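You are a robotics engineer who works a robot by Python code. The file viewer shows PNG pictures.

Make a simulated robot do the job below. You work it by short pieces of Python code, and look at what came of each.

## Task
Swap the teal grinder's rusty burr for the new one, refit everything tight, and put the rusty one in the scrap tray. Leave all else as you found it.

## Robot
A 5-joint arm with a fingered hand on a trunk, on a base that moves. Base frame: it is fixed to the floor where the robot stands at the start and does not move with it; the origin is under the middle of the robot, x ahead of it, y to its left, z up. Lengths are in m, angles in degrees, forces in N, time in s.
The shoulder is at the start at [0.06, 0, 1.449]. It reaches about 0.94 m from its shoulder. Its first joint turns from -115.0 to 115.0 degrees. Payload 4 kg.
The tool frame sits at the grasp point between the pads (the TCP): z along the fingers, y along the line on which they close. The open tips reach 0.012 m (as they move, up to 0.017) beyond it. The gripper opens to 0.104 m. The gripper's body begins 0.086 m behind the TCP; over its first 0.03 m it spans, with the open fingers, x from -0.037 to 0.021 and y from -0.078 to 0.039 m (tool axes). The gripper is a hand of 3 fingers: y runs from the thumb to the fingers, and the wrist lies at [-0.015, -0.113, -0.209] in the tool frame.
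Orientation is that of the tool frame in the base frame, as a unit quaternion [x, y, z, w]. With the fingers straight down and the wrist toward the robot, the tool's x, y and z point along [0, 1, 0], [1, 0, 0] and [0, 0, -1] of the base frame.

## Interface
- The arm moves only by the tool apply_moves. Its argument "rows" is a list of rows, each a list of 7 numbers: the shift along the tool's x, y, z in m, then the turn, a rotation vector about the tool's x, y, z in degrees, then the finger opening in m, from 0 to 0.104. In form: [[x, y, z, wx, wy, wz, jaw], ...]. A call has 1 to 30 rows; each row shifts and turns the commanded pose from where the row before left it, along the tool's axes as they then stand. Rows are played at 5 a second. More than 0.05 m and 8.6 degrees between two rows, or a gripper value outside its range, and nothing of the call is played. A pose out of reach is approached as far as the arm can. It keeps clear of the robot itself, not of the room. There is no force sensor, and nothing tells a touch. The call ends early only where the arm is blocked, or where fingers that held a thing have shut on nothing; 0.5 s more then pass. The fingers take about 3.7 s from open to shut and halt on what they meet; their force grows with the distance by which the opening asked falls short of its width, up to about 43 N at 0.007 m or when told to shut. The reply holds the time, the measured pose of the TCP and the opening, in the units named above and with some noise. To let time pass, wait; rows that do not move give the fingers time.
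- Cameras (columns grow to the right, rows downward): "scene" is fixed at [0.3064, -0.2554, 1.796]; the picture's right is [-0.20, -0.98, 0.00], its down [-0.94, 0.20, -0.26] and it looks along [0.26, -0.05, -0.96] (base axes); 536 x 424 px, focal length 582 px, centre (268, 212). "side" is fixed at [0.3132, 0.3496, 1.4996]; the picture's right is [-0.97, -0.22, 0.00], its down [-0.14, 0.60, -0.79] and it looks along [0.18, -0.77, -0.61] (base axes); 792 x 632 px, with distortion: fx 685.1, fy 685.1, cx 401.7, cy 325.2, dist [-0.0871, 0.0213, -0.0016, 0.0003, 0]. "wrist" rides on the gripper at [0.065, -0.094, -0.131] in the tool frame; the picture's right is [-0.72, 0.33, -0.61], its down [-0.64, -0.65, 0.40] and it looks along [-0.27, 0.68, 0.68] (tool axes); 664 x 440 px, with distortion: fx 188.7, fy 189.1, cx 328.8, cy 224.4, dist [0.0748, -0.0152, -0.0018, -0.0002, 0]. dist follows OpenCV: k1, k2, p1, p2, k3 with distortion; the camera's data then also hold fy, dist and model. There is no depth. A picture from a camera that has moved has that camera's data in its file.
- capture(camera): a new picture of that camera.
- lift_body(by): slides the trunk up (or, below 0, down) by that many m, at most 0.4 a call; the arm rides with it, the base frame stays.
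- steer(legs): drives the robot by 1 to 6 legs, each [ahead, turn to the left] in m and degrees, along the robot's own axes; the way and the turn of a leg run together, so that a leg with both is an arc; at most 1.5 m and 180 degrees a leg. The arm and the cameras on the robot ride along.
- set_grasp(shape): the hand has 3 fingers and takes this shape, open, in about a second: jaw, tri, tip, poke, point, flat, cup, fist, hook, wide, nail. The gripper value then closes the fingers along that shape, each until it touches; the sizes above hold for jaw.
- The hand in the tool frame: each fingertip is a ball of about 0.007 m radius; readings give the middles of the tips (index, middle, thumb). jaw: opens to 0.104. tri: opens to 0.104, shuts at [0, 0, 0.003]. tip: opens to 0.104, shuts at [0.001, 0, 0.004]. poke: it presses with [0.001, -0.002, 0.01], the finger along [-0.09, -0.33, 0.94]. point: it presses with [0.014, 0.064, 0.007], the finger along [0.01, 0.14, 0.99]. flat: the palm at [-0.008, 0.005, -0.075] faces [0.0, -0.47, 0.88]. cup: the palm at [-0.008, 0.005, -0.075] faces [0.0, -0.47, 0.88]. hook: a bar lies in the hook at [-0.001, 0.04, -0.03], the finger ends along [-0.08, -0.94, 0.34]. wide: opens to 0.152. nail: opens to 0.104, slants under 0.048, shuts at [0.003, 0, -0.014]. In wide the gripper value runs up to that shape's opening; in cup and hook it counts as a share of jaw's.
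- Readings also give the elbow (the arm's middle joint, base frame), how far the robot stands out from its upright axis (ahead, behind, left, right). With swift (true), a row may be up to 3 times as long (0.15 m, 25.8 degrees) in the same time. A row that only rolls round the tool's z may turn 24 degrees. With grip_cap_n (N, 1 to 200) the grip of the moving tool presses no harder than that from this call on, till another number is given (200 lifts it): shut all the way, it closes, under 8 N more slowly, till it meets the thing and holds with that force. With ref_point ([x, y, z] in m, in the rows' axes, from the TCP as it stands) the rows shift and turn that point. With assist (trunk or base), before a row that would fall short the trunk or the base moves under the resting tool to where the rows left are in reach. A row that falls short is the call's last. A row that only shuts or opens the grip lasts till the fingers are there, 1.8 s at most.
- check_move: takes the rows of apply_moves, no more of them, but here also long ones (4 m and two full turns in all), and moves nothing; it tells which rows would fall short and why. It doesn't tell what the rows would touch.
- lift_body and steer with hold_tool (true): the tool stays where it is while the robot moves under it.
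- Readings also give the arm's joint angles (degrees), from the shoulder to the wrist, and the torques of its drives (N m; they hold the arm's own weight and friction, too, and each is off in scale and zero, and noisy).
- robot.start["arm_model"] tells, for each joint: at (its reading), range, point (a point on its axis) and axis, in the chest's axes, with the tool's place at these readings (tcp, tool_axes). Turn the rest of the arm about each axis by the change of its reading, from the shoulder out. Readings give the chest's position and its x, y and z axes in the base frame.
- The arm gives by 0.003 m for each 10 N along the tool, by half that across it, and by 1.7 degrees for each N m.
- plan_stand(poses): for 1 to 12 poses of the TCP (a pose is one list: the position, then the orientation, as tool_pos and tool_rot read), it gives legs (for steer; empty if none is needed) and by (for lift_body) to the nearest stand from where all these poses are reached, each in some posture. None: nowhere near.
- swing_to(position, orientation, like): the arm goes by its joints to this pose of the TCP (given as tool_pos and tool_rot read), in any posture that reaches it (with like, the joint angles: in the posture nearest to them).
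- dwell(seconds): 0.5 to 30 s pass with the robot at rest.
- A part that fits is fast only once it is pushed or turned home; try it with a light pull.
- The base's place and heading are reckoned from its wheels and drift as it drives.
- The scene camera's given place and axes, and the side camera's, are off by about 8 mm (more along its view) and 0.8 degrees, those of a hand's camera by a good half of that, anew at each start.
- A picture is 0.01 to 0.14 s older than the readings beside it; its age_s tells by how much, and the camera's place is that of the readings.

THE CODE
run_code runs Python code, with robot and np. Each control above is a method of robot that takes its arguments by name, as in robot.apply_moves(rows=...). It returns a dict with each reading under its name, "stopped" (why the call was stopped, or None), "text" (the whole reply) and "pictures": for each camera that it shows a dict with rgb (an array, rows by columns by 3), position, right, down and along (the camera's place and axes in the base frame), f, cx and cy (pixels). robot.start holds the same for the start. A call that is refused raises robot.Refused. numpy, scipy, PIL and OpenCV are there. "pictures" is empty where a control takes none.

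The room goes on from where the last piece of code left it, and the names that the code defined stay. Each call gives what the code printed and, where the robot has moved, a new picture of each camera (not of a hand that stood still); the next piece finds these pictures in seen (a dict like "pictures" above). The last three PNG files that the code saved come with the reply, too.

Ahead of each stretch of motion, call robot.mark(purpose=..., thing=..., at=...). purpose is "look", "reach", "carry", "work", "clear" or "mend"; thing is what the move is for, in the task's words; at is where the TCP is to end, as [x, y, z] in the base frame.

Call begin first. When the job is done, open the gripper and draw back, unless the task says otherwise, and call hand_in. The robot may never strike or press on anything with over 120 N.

Request:
begin()

```text
The code runs in /workdir/runs/start0.
time_s: 0.0
tool_pos: [0.176, -0.2497, 1.0191]
tool_rot: [0.983, 0.186, 0.002, -0.001]
width: 0.1034
shape: jaw
fingertips: [[0.0061, 0.0583, 0.0033], [-0.0118, 0.0589, 0.0038], [0.0005, -0.0585, 0.0018]]
joint angles: [68.3, 67.5, 0.0, 146.4, 0.0, -70.9, 0.4]
joint torques: [-0.58, -13.01, 0.12, 2.72, 0.04, -0.66, -0.04]
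elbow: [0.1802, -0.3038, 1.5434]
trunk travel left (down, up): [-0.962, 0.028]
robot x, y, heading: [-0.0009, 0.003, 0.4]
stands out: [0.286, 0.286, 0.326, 0.386]
chest position: [-0.0001, 0.0002, 1.4491]
chest axes: [[1.0, 0.0, 0.0], [0.0, 1.0, 0.0001], [0.0, -0.0001, 1.0]]
at 0 s; pictures: scene, wrist, side
```

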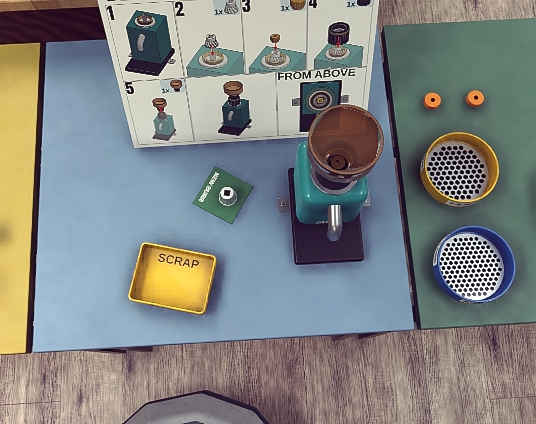

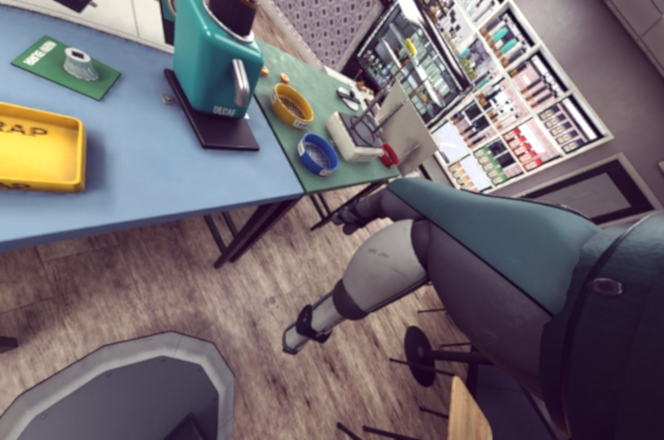

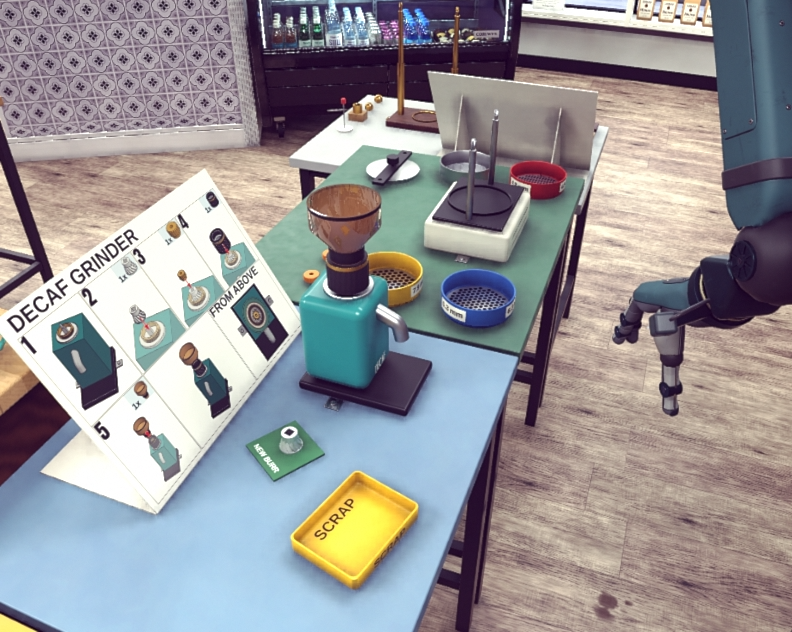

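```python
from PIL import Image
import cv2
print(robot.start.keys())
print(robot.start['arm_model'])
P=robot.start['pictures']
for k,v in P.items():
    print(k,{a:b for a,b in v.items() if a!='rgb'})
def crop(img,box,s,name):
    im=Image.fromarray(img).crop(box)
    im=im.resize((int(im.width*s),int(im.height*s)),Image.LANCZOS); im.save(name)
crop(P['scene']['rgb'],(90,0,390,150),4.5,'a.png')
crop(P['side']['rgb'],(0,160,310,520),3.5,'b.png')
crop(P['side']['rgb'],(270,170,450,430),5,'c.png')
```

```text
dict_keys(['stopped', 'text', 'time_s', 'tool_pos', 'tool_rot', 'width', 'shape', 'fingertips', 'joint angles', 'joint torques', 'elbow', 'trunk travel left (down, up)', 'robot x, y, heading', 'stands out', 'chest position', 'chest axes', 'pictures', 'arm_model'])
{'at': [68.27, 67.53, 0.0, 146.38, 0.0, -70.91, 0.41], 'range': [[-112.0, 112.0], [-18.0, 155.0], [0.0, 0.0], [2.0, 147.0], [0.0, 0.0], [-115.0, 115.0], [-172.0, 172.0]], 'point': [[0.06, 0.0001, -0.0999], [0.06, 0.0001, 0.0001], [0.0948, -0.0873, 0.039], [0.1814, -0.3045, 0.0953], [0.1695, -0.2745, -0.0198], [0.1196, -0.1496, -0.2199], [0.1352, -0.1887, -0.2758]], 'axis': [[0.0, -0.0001, -1.0], [0.9289, 0.3703, 0.0], [0.0, 0.0, 0.0], [0.9289, 0.3703, 0.0], [0.0, 0.0, 0.0], [0.9289, 0.3703, 0.0], [0.2229, -0.5591, -0.7986]], 'slides': [False, False, False, False, False, False, False], 'tcp': [0.176, -0.2494, -0.4291], 'tool_axes': [[0.931, 0.365, 0.0043], [0.365, -0.931, 0.0001], [0.004, 0.0015, -1.0]]}
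scene {'position': array([ 0.3064, -0.2554,  1.796 ]), 'right': array([-0.2049, -0.9788,  0.    ]), 'down': array([-0.9445,  0.1977, -0.2624]), 'along': array([ 0.2568, -0.0538, -0.965 ]), 'f': 582.5, 'cx': 268.0, 'cy': 212.0, 'age_s': 0.05}
wrist {'position': array([ 0.2   , -0.1393,  1.1501]), 'right': array([-0.5538, -0.5667,  0.61  ]), 'down': array([-0.8327,  0.3746, -0.4079]), 'along': array([ 0.0027, -0.7339, -0.6793]), 'f': 188.7, 'cx': 328.8, 'cy': 224.4, 'fy': 189.1, 'dist': array([ 0.0748, -0.0152, -0.0018, -0.0002,  0.    ]), 'model': 'radial', 'age_s': 0.032}
side {'position': array([0.3132, 0.3496, 1.4996]), 'right': array([-0.975 , -0.2223,  0.    ]), 'down': array([-0.1358,  0.5958, -0.7916]), 'along': array([ 0.176 , -0.7718, -0.6111]), 'f': 685.1, 'cx': 401.7, 'cy': 325.2, 'fy': 685.1, 'dist': array([-0.0871,  0.0213, -0.0016,  0.0003,  0.    ]), 'model': 'radial', 'age_s': 0.057}
at 0 s; pictures: a.png, b.png, c.png
```

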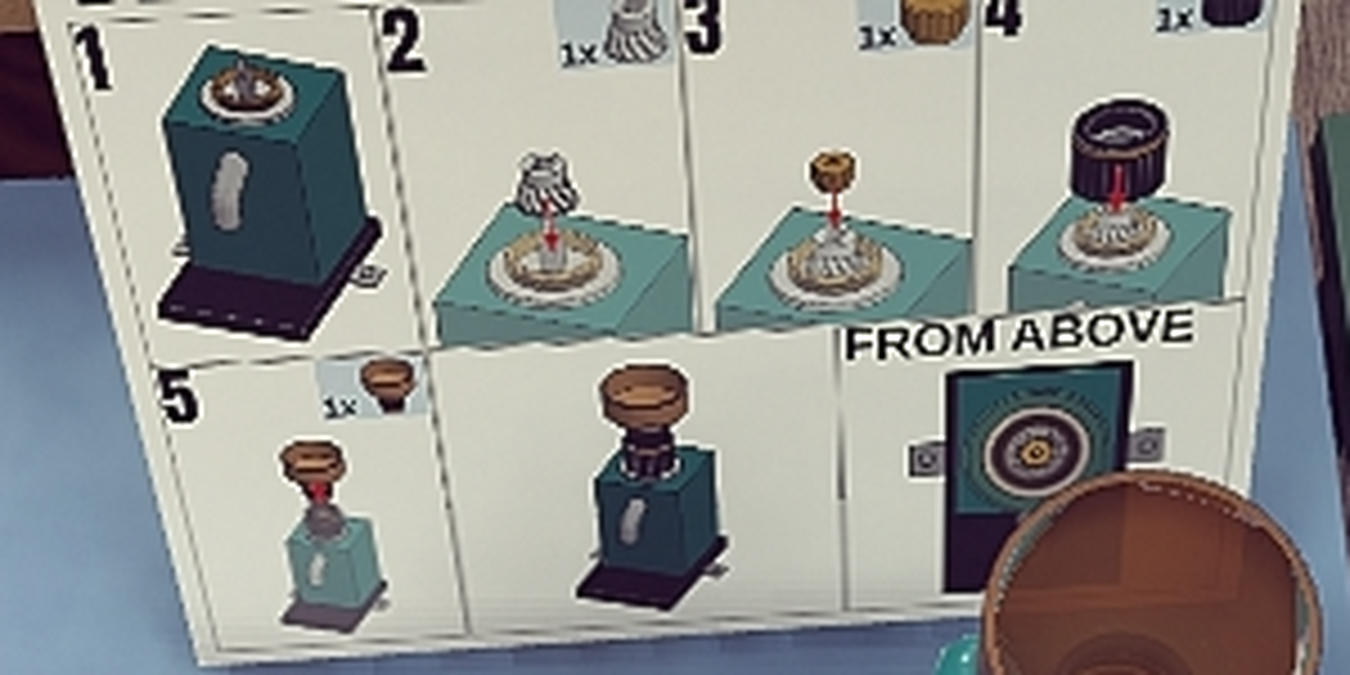

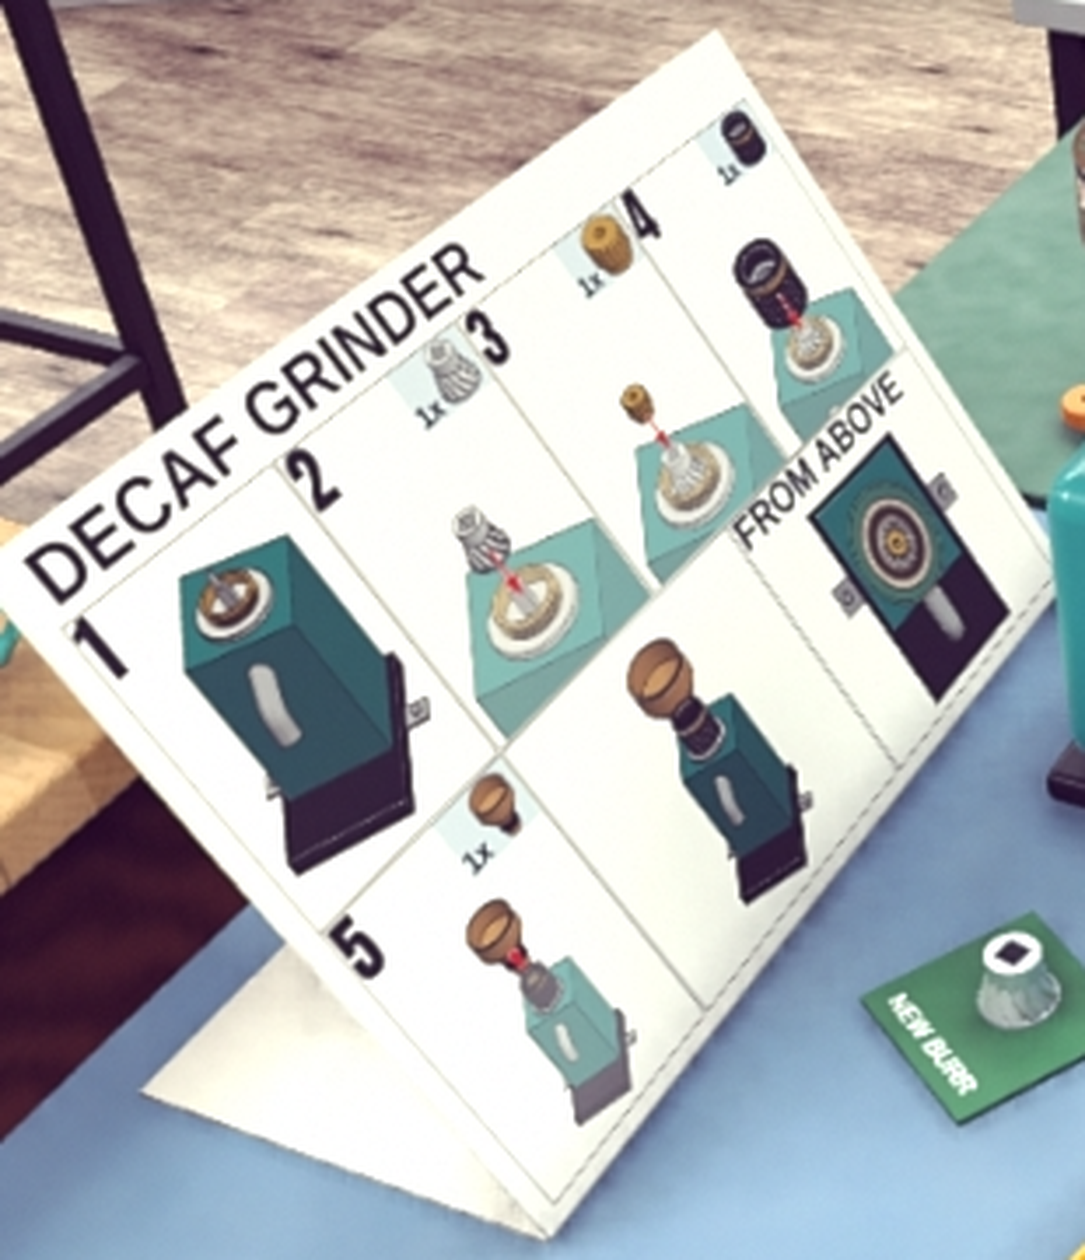

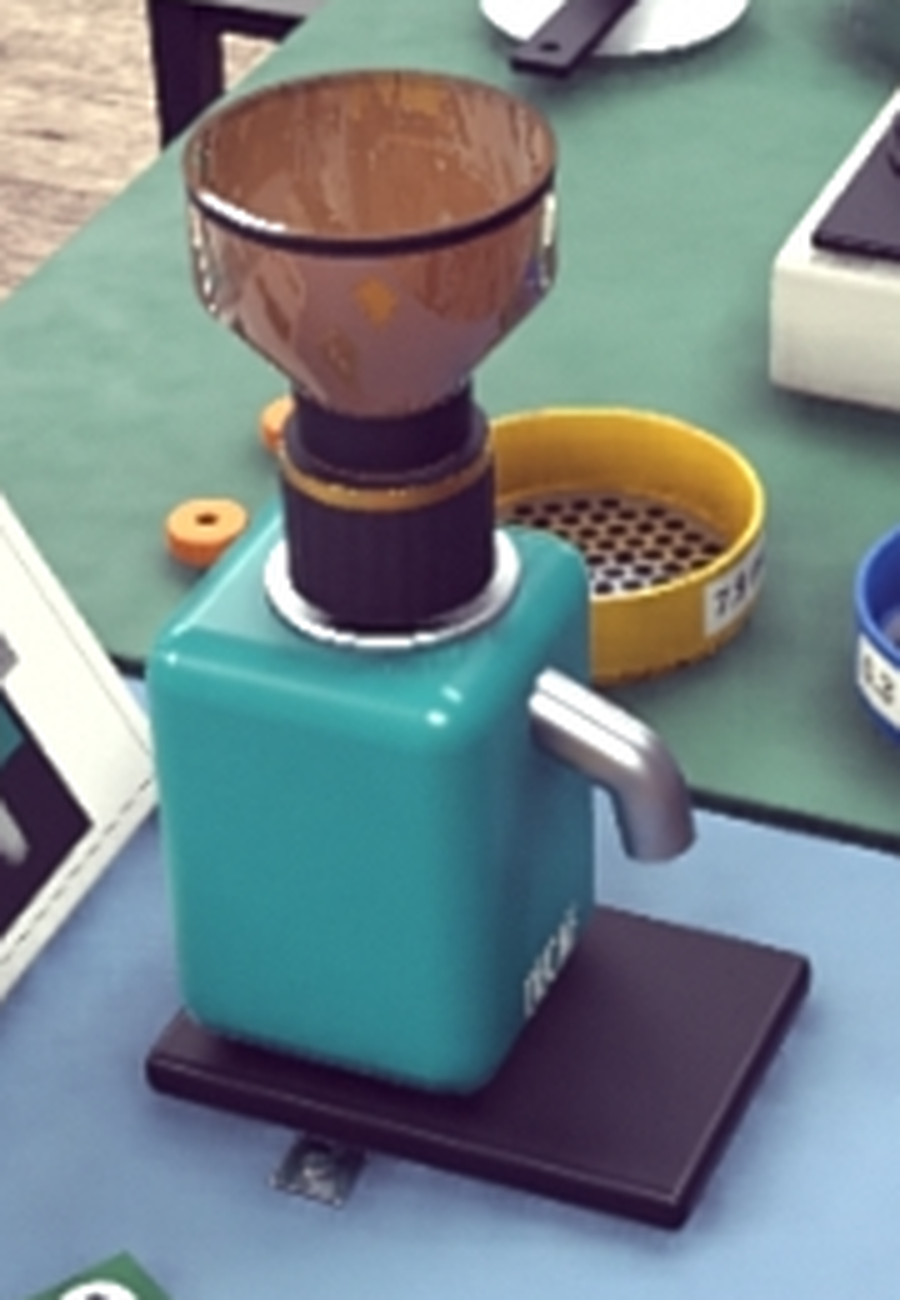

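```python
def avg(cam,n=8):
    acc=None
    for i in range(n):
        r=robot.capture(camera=cam)
        p=r['pictures'][cam]
        a=p['rgb'].astype(float)
        acc=a if acc is None else acc+a
    p=dict(p); p['rgb']=(acc/n).round().astype(np.uint8)
    return p
S0=avg('scene'); D0=avg('side'); W0=avg('wrist')
crop(S0['rgb'],(170,0,380,90),7,'a.png')
crop(D0['rgb'],(110,180,270,380),6.5,'b.png')
crop(S0['rgb'],(180,90,400,280),6,'c.png')
```

```text
at 0 s; pictures: a.png, b.png, c.png
```

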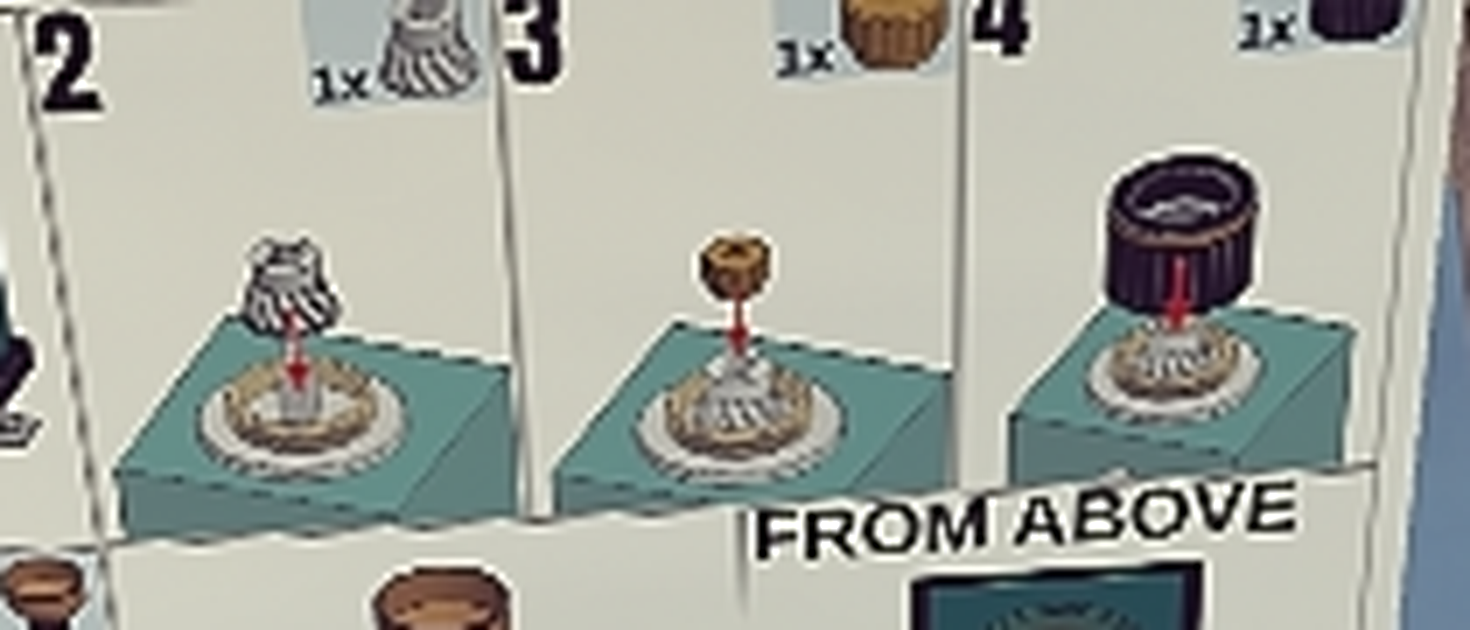

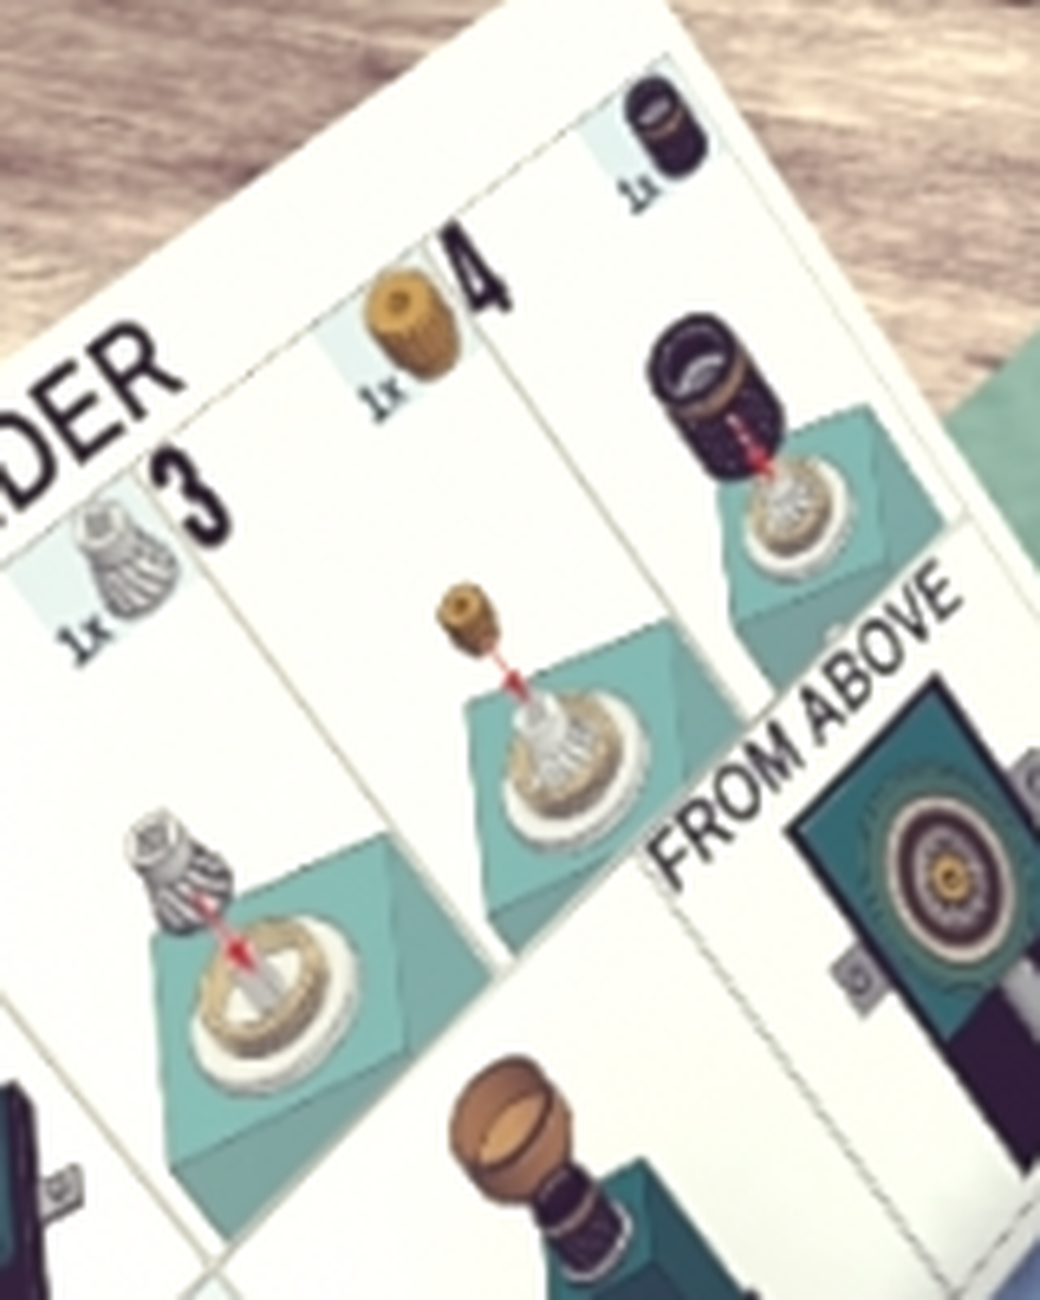

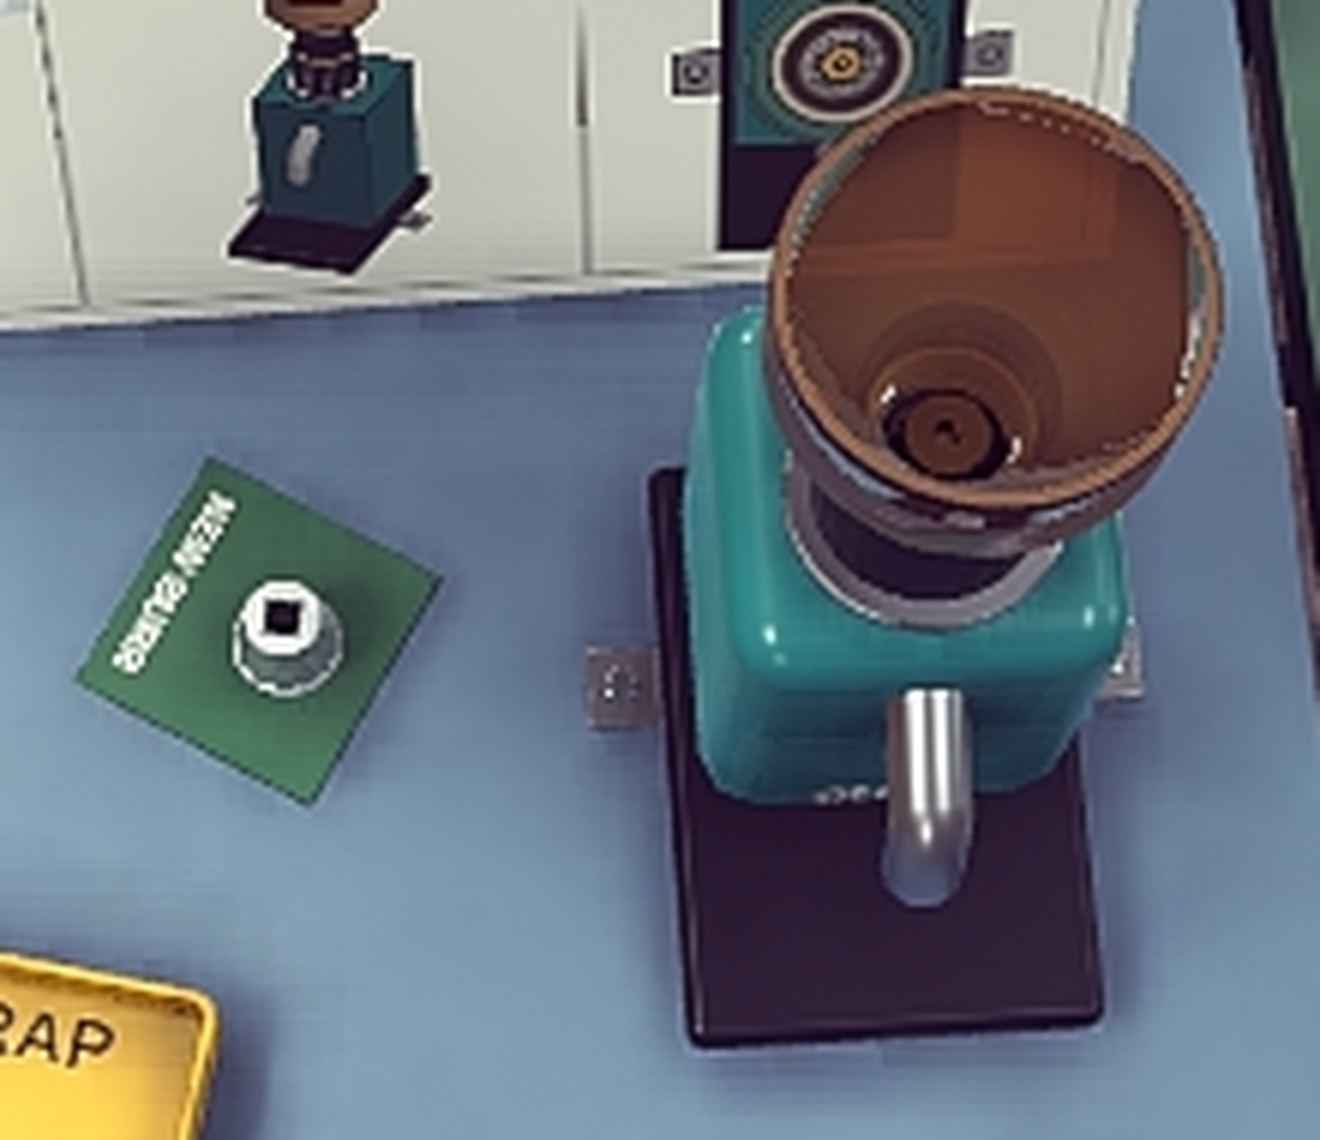

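```python
from scipy.spatial.transform import Rotation as Rot
from scipy.optimize import least_squares
from PIL import ImageDraw
def camR(c): return np.array([c['right'],c['down'],c['along']],float)
def ortho(R):
    u,s,v=np.linalg.svd(R); return u@v
def Kd(c):
    K=np.array([[c['f'],0,c['cx']],[0,c.get('fy',c['f']),c['cy']],[0,0,1.]])
    d=np.array(c.get('dist',np.zeros(5)),float); return K,d
def proj(c,X):
    X=np.atleast_2d(np.array(X,float)); R=ortho(camR(c)); Y=(X-c['position'])@R.T
    K,d=Kd(c)
    x=Y[:,0]/Y[:,2]; y=Y[:,1]/Y[:,2]; r2=x*x+y*y
    k=1+d[0]*r2+d[1]*r2**2+d[4]*r2**3
    xd=x*k+2*d[2]*x*y+d[3]*(r2+2*x*x); yd=y*k+d[2]*(r2+2*y*y)+2*d[3]*x*y
    return np.c_[K[0,0]*xd+K[0,2],K[1,1]*yd+K[1,2]]
def ray(c,uv):
    K,d=Kd(c)
    p=cv2.undistortPointsIter(np.array([[uv]],float),K,d,None,None,(3,100,1e-10))[0,0]
    v=ortho(camR(c)).T@np.array([p[0],p[1],1]); return v/np.linalg.norm(v)
def onz(c,uv,z):
    v=ray(c,uv); return c['position']+v*(z-c['position'][2])/v[2]
def tri(obs):
    A=np.zeros((3,3));b=np.zeros(3)
    for c,uv in obs:
        v=ray(c,uv);M=np.eye(3)-np.outer(v,v);A+=M;b+=M@c['position']
    X=np.linalg.solve(A,b)
    return X,[np.round(proj(c,X)[0]-uv,1) for c,uv in obs]
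def gcrop(img,box,s,name,step=10,pts=None,lines=None):
    im=Image.fromarray(img).crop(box)
    im=im.resize((int(im.width*s),int(im.height*s)),Image.BICUBIC)
    d=ImageDraw.Draw(im,'RGBA')
    if step:
      for x in range((box[0]+step-1)//step*step,box[2],step):
        X=(x-box[0]+.5)*s; d.line([(X,0),(X,im.height)],fill=(255,255,255,50)); d.text((X+2,2),str(x),fill=(255,0,0,255))
      for y in range((box[1]+step-1)//step*step,box[3],step):
        Y=(y-box[1]+.5)*s; d.line([(0,Y),(im.width,Y)],fill=(255,255,255,50)); d.text((2,Y+2),str(y),fill=(255,0,0,255))
    if pts is not None:
        for p in pts:
            X=(p[0]-box[0]+.5)*s;Y=(p[1]-box[1]+.5)*s; d.ellipse([X-2,Y-2,X+2,Y+2],fill=(255,0,0,255))
    if lines is not None:
        for L in lines:
            d.line([((p[0]-box[0]+.5)*s,(p[1]-box[1]+.5)*s) for p in L],fill=(0,255,0,200),width=1)
    if name: im.save(name)
    return im
gcrop(S0['rgb'],(120,130,380,330),5,'a.png')
gcrop(D0['rgb'],(230,340,450,600),5,'b.png')
gcrop(W0['rgb'],(0,0,320,220),4.5,'c.png')
```

```text
at 0 s; pictures: a.png, b.png, c.png
```

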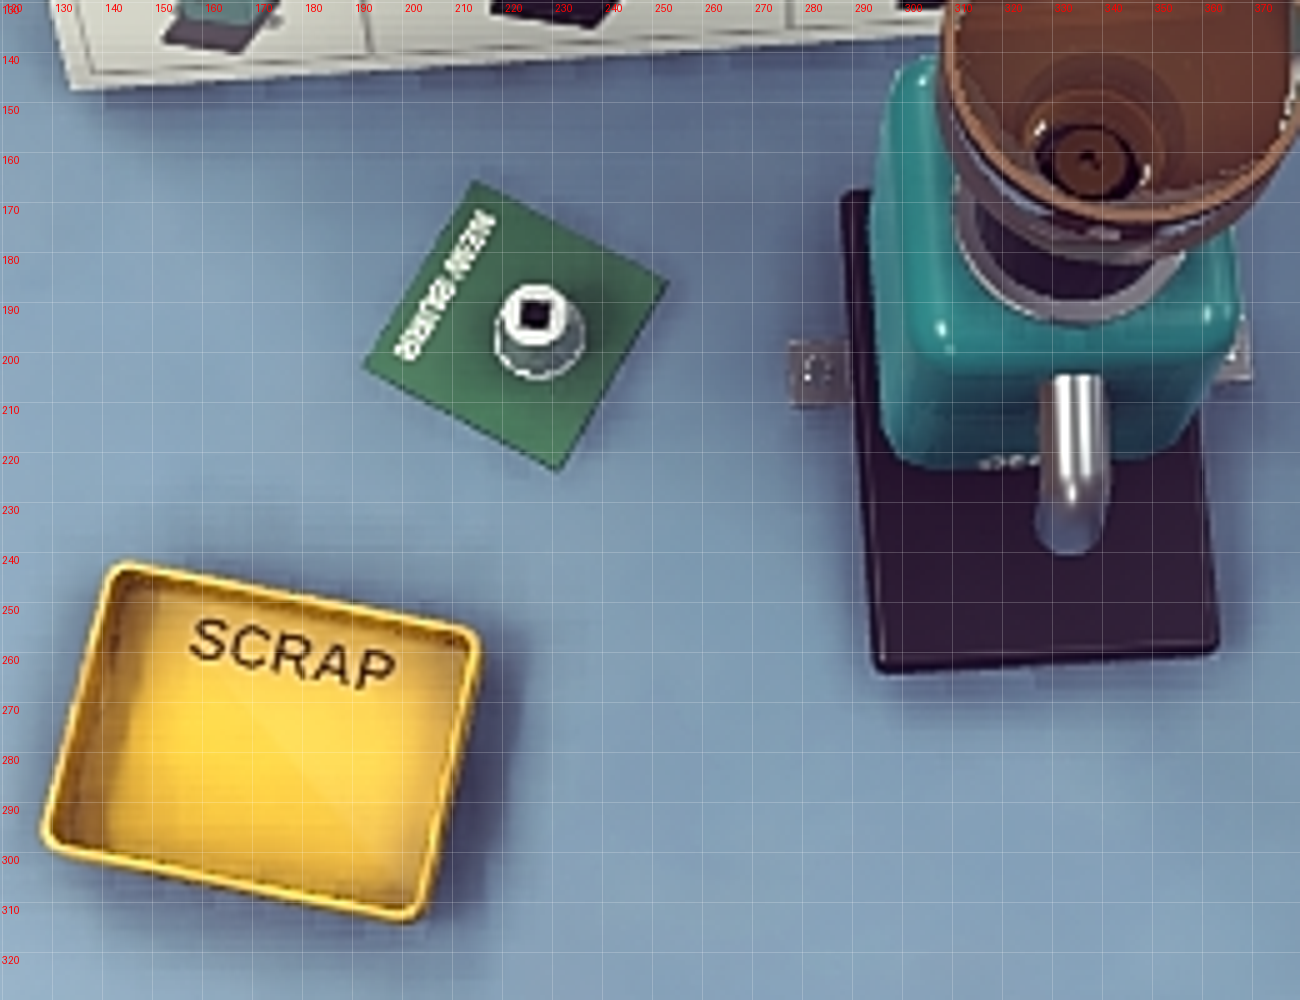

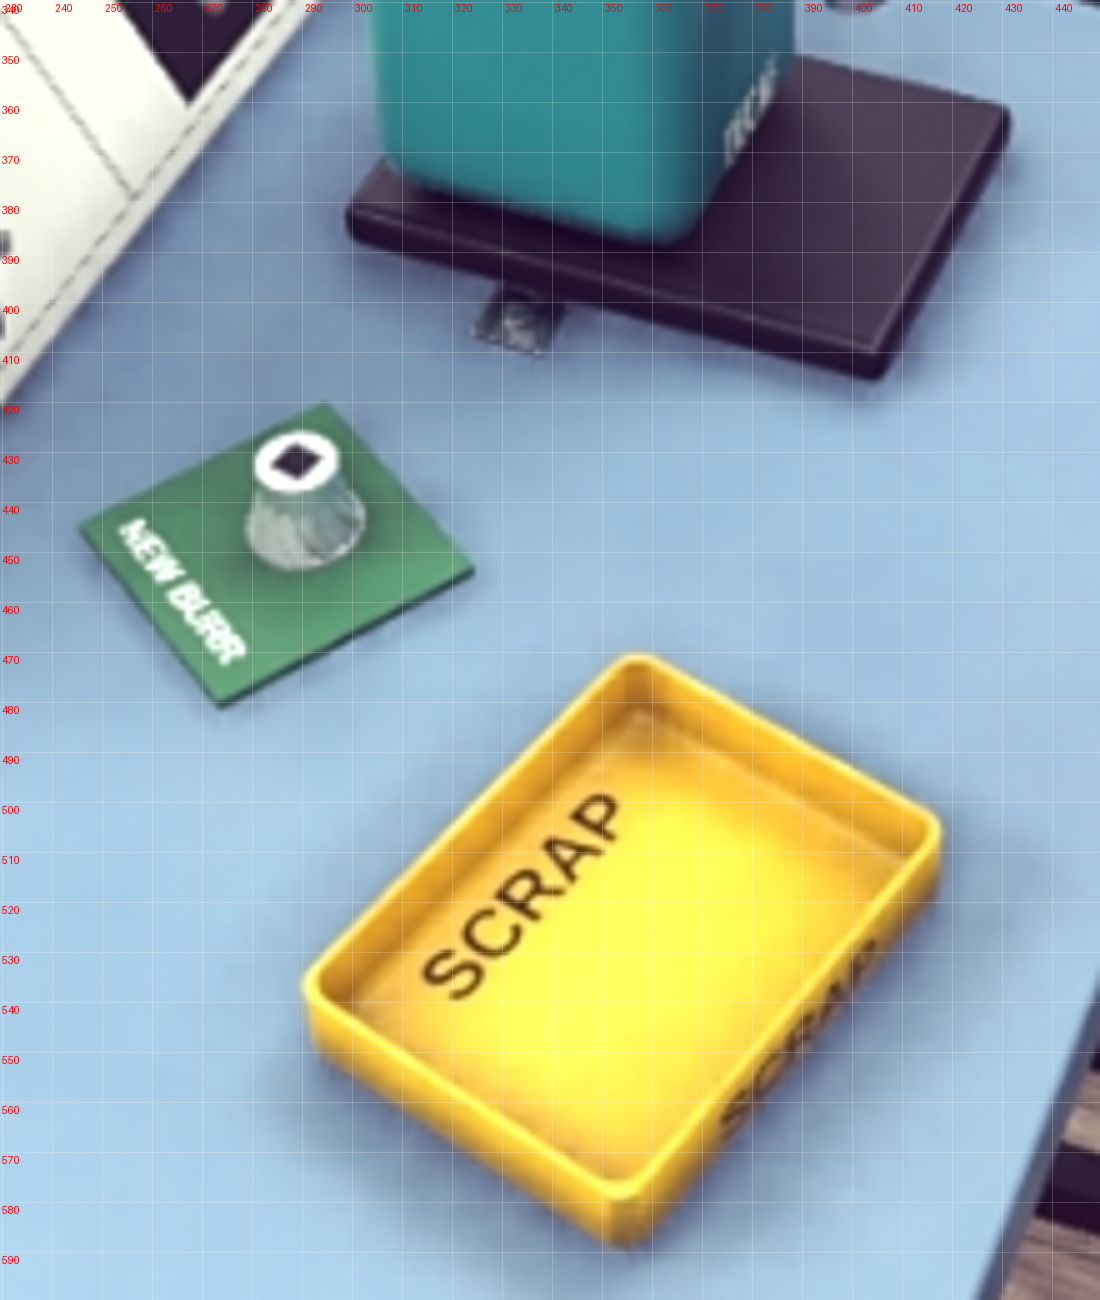

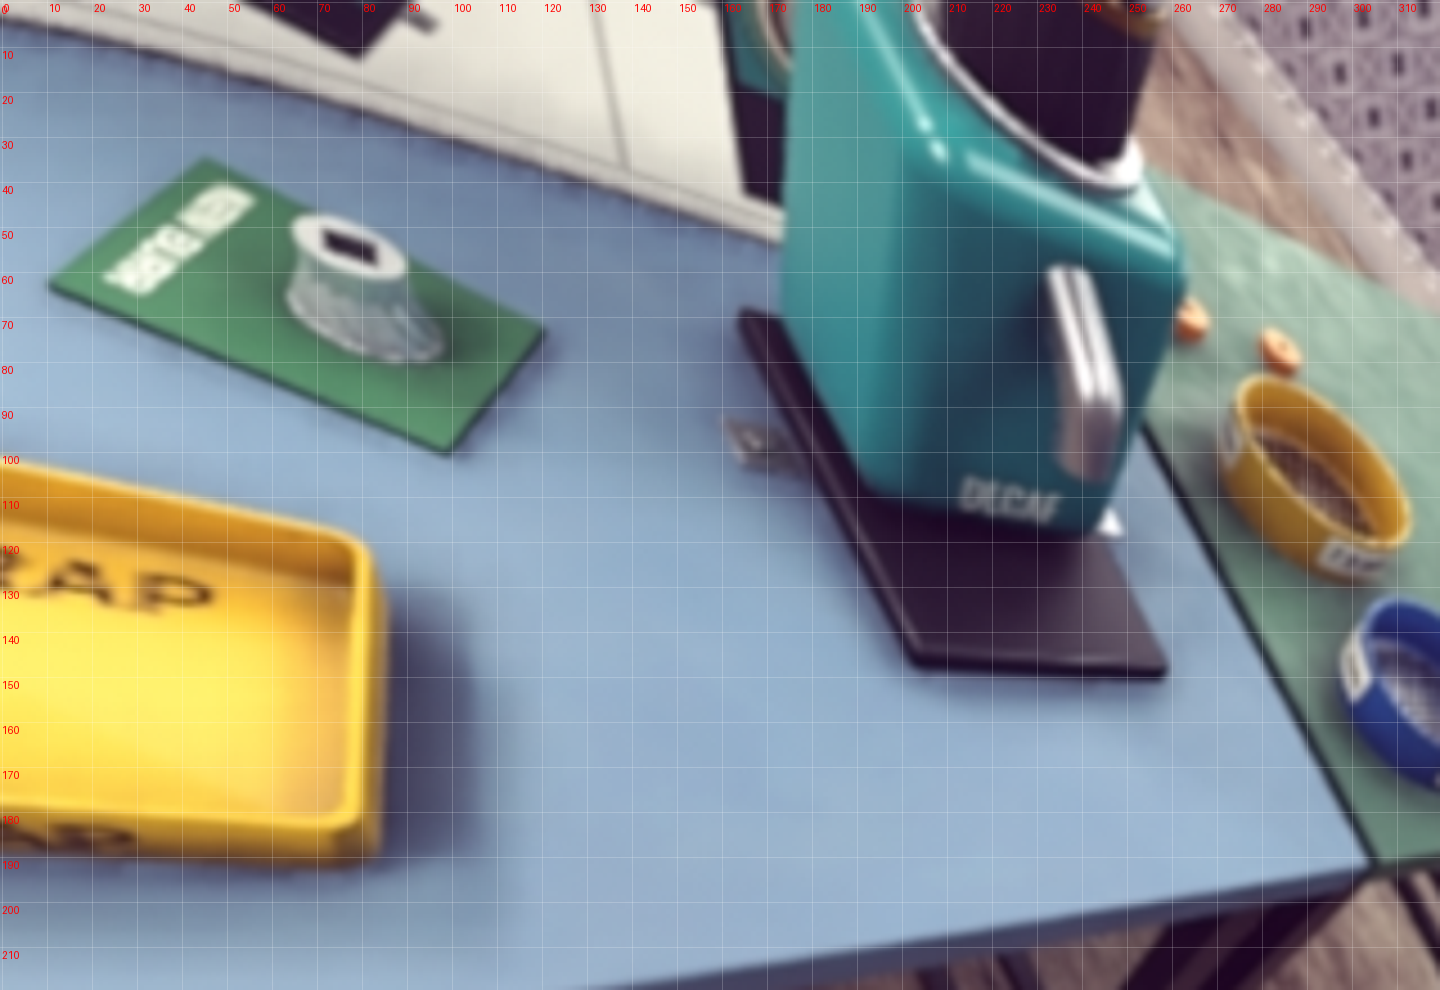

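```python
def px(box,s,X,Y): return (box[0]+X/s-.5, box[1]+Y/s-.5)
a=lambda X,Y:px((120,130),5,X,Y)
b=lambda X,Y:px((230,340),5,X,Y)
c=lambda X,Y:px((0,0),4.5,X,Y)
F={
'card_N':{'S':a(474,179),'D':b(78,526),'W0':c(204,156)},
'card_E':{'S':a(669,283),'D':b(326,401),'W0':c(547,329)},
'card_S':{'S':a(558,471),'D':b(475,569),'W0':c(449,453)},
'card_W':{'S':a(361,365),'D':b(220,705),'W0':c(47,285)},
'burr_top':{'S':a(535.5,314),'D':b(296,461),'W0':c(350,247)},
'bolt':{'S':a(817,372),'D':b(517,322),'W0':c(757,440)},
}
C={'S':S0,'D':D0,'W0':W0}
for k,v in F.items():
    X,e=tri([(C[n],uv) for n,uv in v.items()]); print(k,X.round(4),e)
    X,e=tri([(C[n],uv) for n,uv in v.items() if n!='W0']); print('   SD',X.round(4),e)
gcrop(S0['rgb'],(370,70,536,350),4.5,'a.png')
gcrop(D0['rgb'],(290,170,540,400),5,'b.png')
gcrop(D0['rgb'],(590,230,792,440),5,'c.png')
```

```text
card_N [ 0.675  -0.2329  0.7921] [array([0.2, 2.7]), array([-3.8, -1.8]), array([1.2, 1.2])]
   SD [ 0.6757 -0.2342  0.7891] [array([1. , 2.7]), array([-3.6, -1.1])]
card_E [ 0.6229 -0.2952  0.7913] [array([0.4, 2. ]), array([-2.8, -1.4]), array([0.2, 0.7])]
   SD [ 0.6232 -0.2958  0.7893] [array([0.7, 2.1]), array([-2.7, -0.8])]
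card_S [ 0.5615 -0.2432  0.7909] [array([0.7, 2.5]), array([-3.3, -1.1]), array([-0.1,  0.2])]
   SD [ 0.5616 -0.2432  0.7904] [array([0.8, 2.5]), array([-3.3, -0.9])]
card_W [ 0.613  -0.1809  0.7922] [array([0.5, 3.1]), array([-4.2, -1.1]), array([1.3, 0.2])]
   SD [ 0.6133 -0.1817  0.7913] [array([1., 3.]), array([-4.1, -1.2])]
burr_top [ 0.6116 -0.2459  0.8194] [array([0.4, 2.5]), array([-3.5, -1.4]), array([0.7, 0.7])]
   SD [ 0.6119 -0.2467  0.8177] [array([0.8, 2.5]), array([-3.3, -1. ])]
bolt [ 0.5794 -0.3404  0.7914] [array([0.3, 2. ]), array([-2.8, -2.2]), array([-0.1,  1.2])]
   SD [ 0.5797 -0.3413  0.7875] [array([0.7, 2.2]), array([-2.7, -0.8])]
at 0 s; pictures: a.png, b.png, c.png
```

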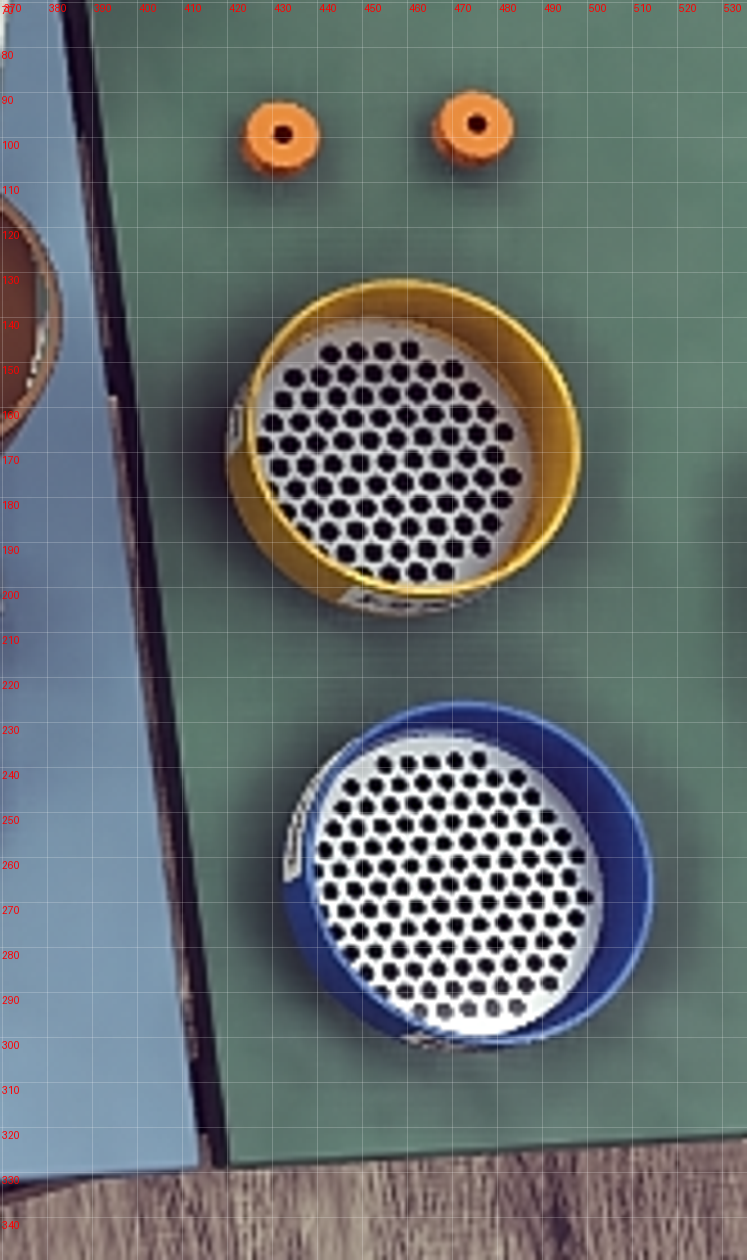

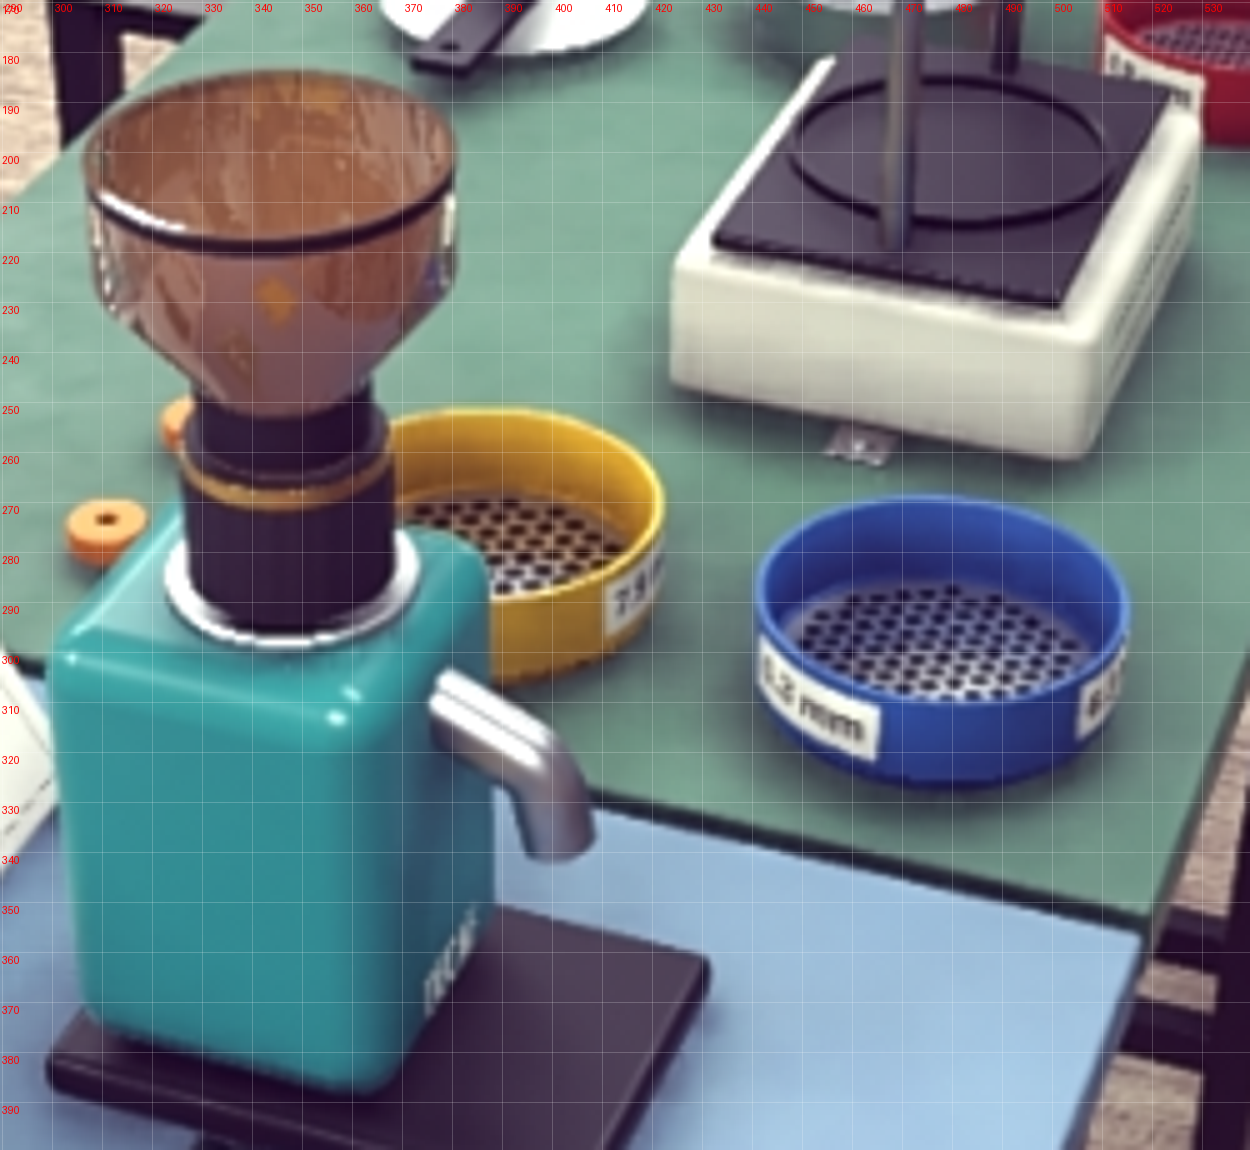

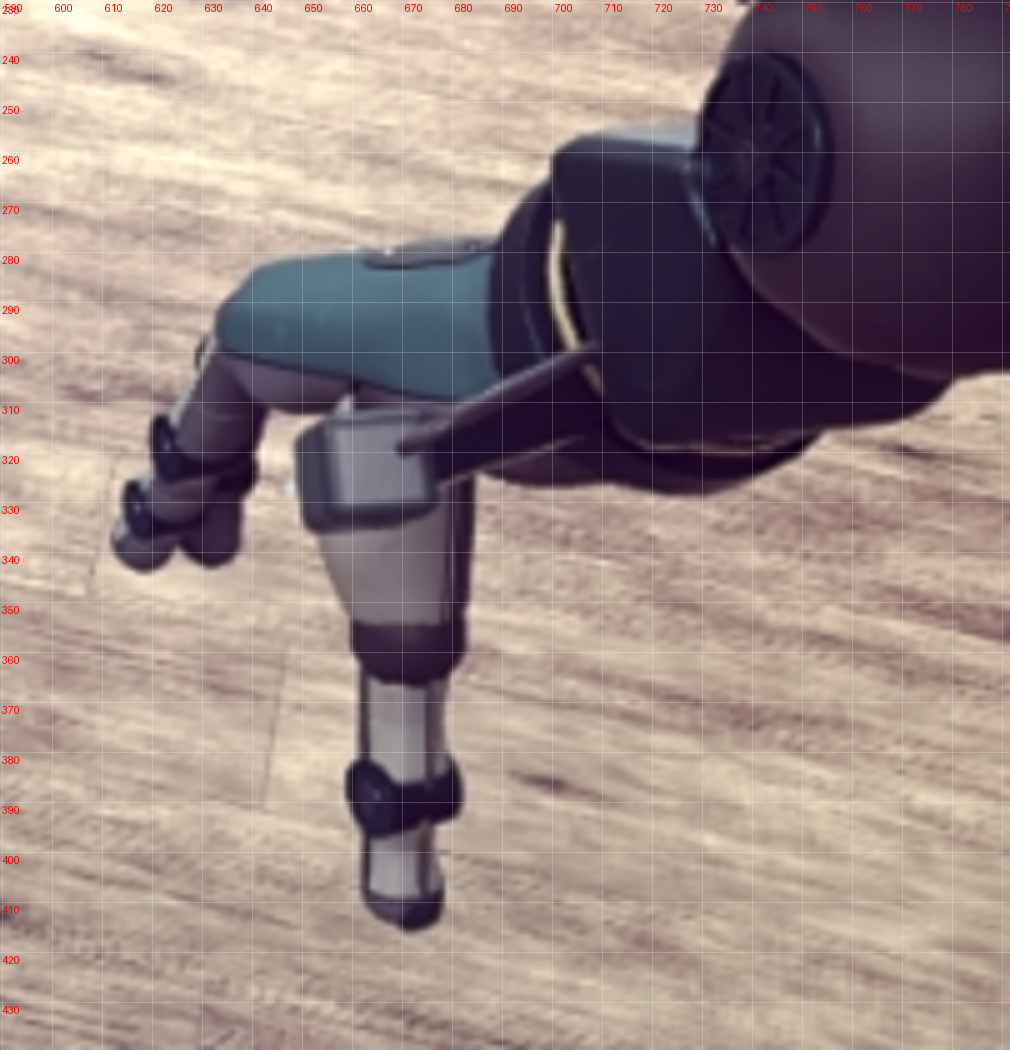

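```python
a2=lambda X,Y:px((370,70),4.5,X,Y)
b2=lambda X,Y:px((290,170),5,X,Y)
b3=lambda X,Y:px((590,230),5,X,Y)
F.update({
'or1':{'S':a2(283,134),'D':b2(107,519)},
'or2':{'S':a2(477,124),'W0':c(1281,349)},
'tabc':{'S':a2(199,1164),'D':b2(1142,935),'W0':c(1370,864)},
'board':{'S':a(71,90),'D':px((0,160),3.5,549,1239)},
'blue':{'S':a2(480,872),'D':b2(943,598)},
'tray1':{'S':a(116,569),'D':b(311,987)},
'tray2':{'S':a(473,635),'D':b(637,659),'W0':c(358,547)},
'tray3':{'S':a(416,913),'D':b(934,827),'W0':c(345,820)},
'tray4':{'S':a(49,842),'D':b(622,1191)},
})
def pose(r):
    return np.array(r['tool_pos'],float),Rot.from_quat(r['tool_rot']).as_matrix()
def tips(r):
    p,R=pose(r); return p+np.array(r['fingertips'])@R.T
T=tips(robot.start); print(T, proj(D0,T), b3(142,540),b3(212,537),b3(405,892))
print(proj(W0,T))
gcrop(W0['rgb'],(260,180,420,370),6,'a.png',pts=proj(W0,T))
print(robot.start['text'])
```

```text
[[ 0.20299018 -0.30173203  1.01575508]
 [ 0.18654875 -0.3088289   1.01517738]
 [ 0.15509858 -0.1950567   1.01737359]] [[621.63920355 333.73028858]
 [635.83716224 332.33809283]
 [672.12064756 402.31925086]] (617.9, 337.5) (631.9, 336.9) (670.5, 407.9)
[[336.37045385 216.73307966]
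 [347.34345602 226.79527152]
 [292.74183908 328.42957574]]
time_s: 0.0
tool_pos: [0.176, -0.2497, 1.0191]
tool_rot: [0.983, 0.186, 0.002, -0.001]
width: 0.1034
shape: jaw
fingertips: [[0.0061, 0.0583, 0.0033], [-0.0118, 0.0589, 0.0038], [0.0005, -0.0585, 0.0018]]
joint angles: [68.3, 67.5, 0.0, 146.4, 0.0, -70.9, 0.4]
joint torques: [-0.58, -13.01, 0.12, 2.72, 0.04, -0.66, -0.04]
elbow: [0.1802, -0.3038, 1.5434]
trunk travel left (down, up): [-0.962, 0.028]
robot x, y, heading: [-0.0009, 0.003, 0.4]
stands out: [0.286, 0.286, 0.326, 0.386]
chest position: [-0.0001, 0.0002, 1.4491]
chest axes: [[1.0, 0.0, 0.0], [0.0, 1.0, 0.0001], [0.0, -0.0001, 1.0]]
at 0 s; pictures: a.png
```

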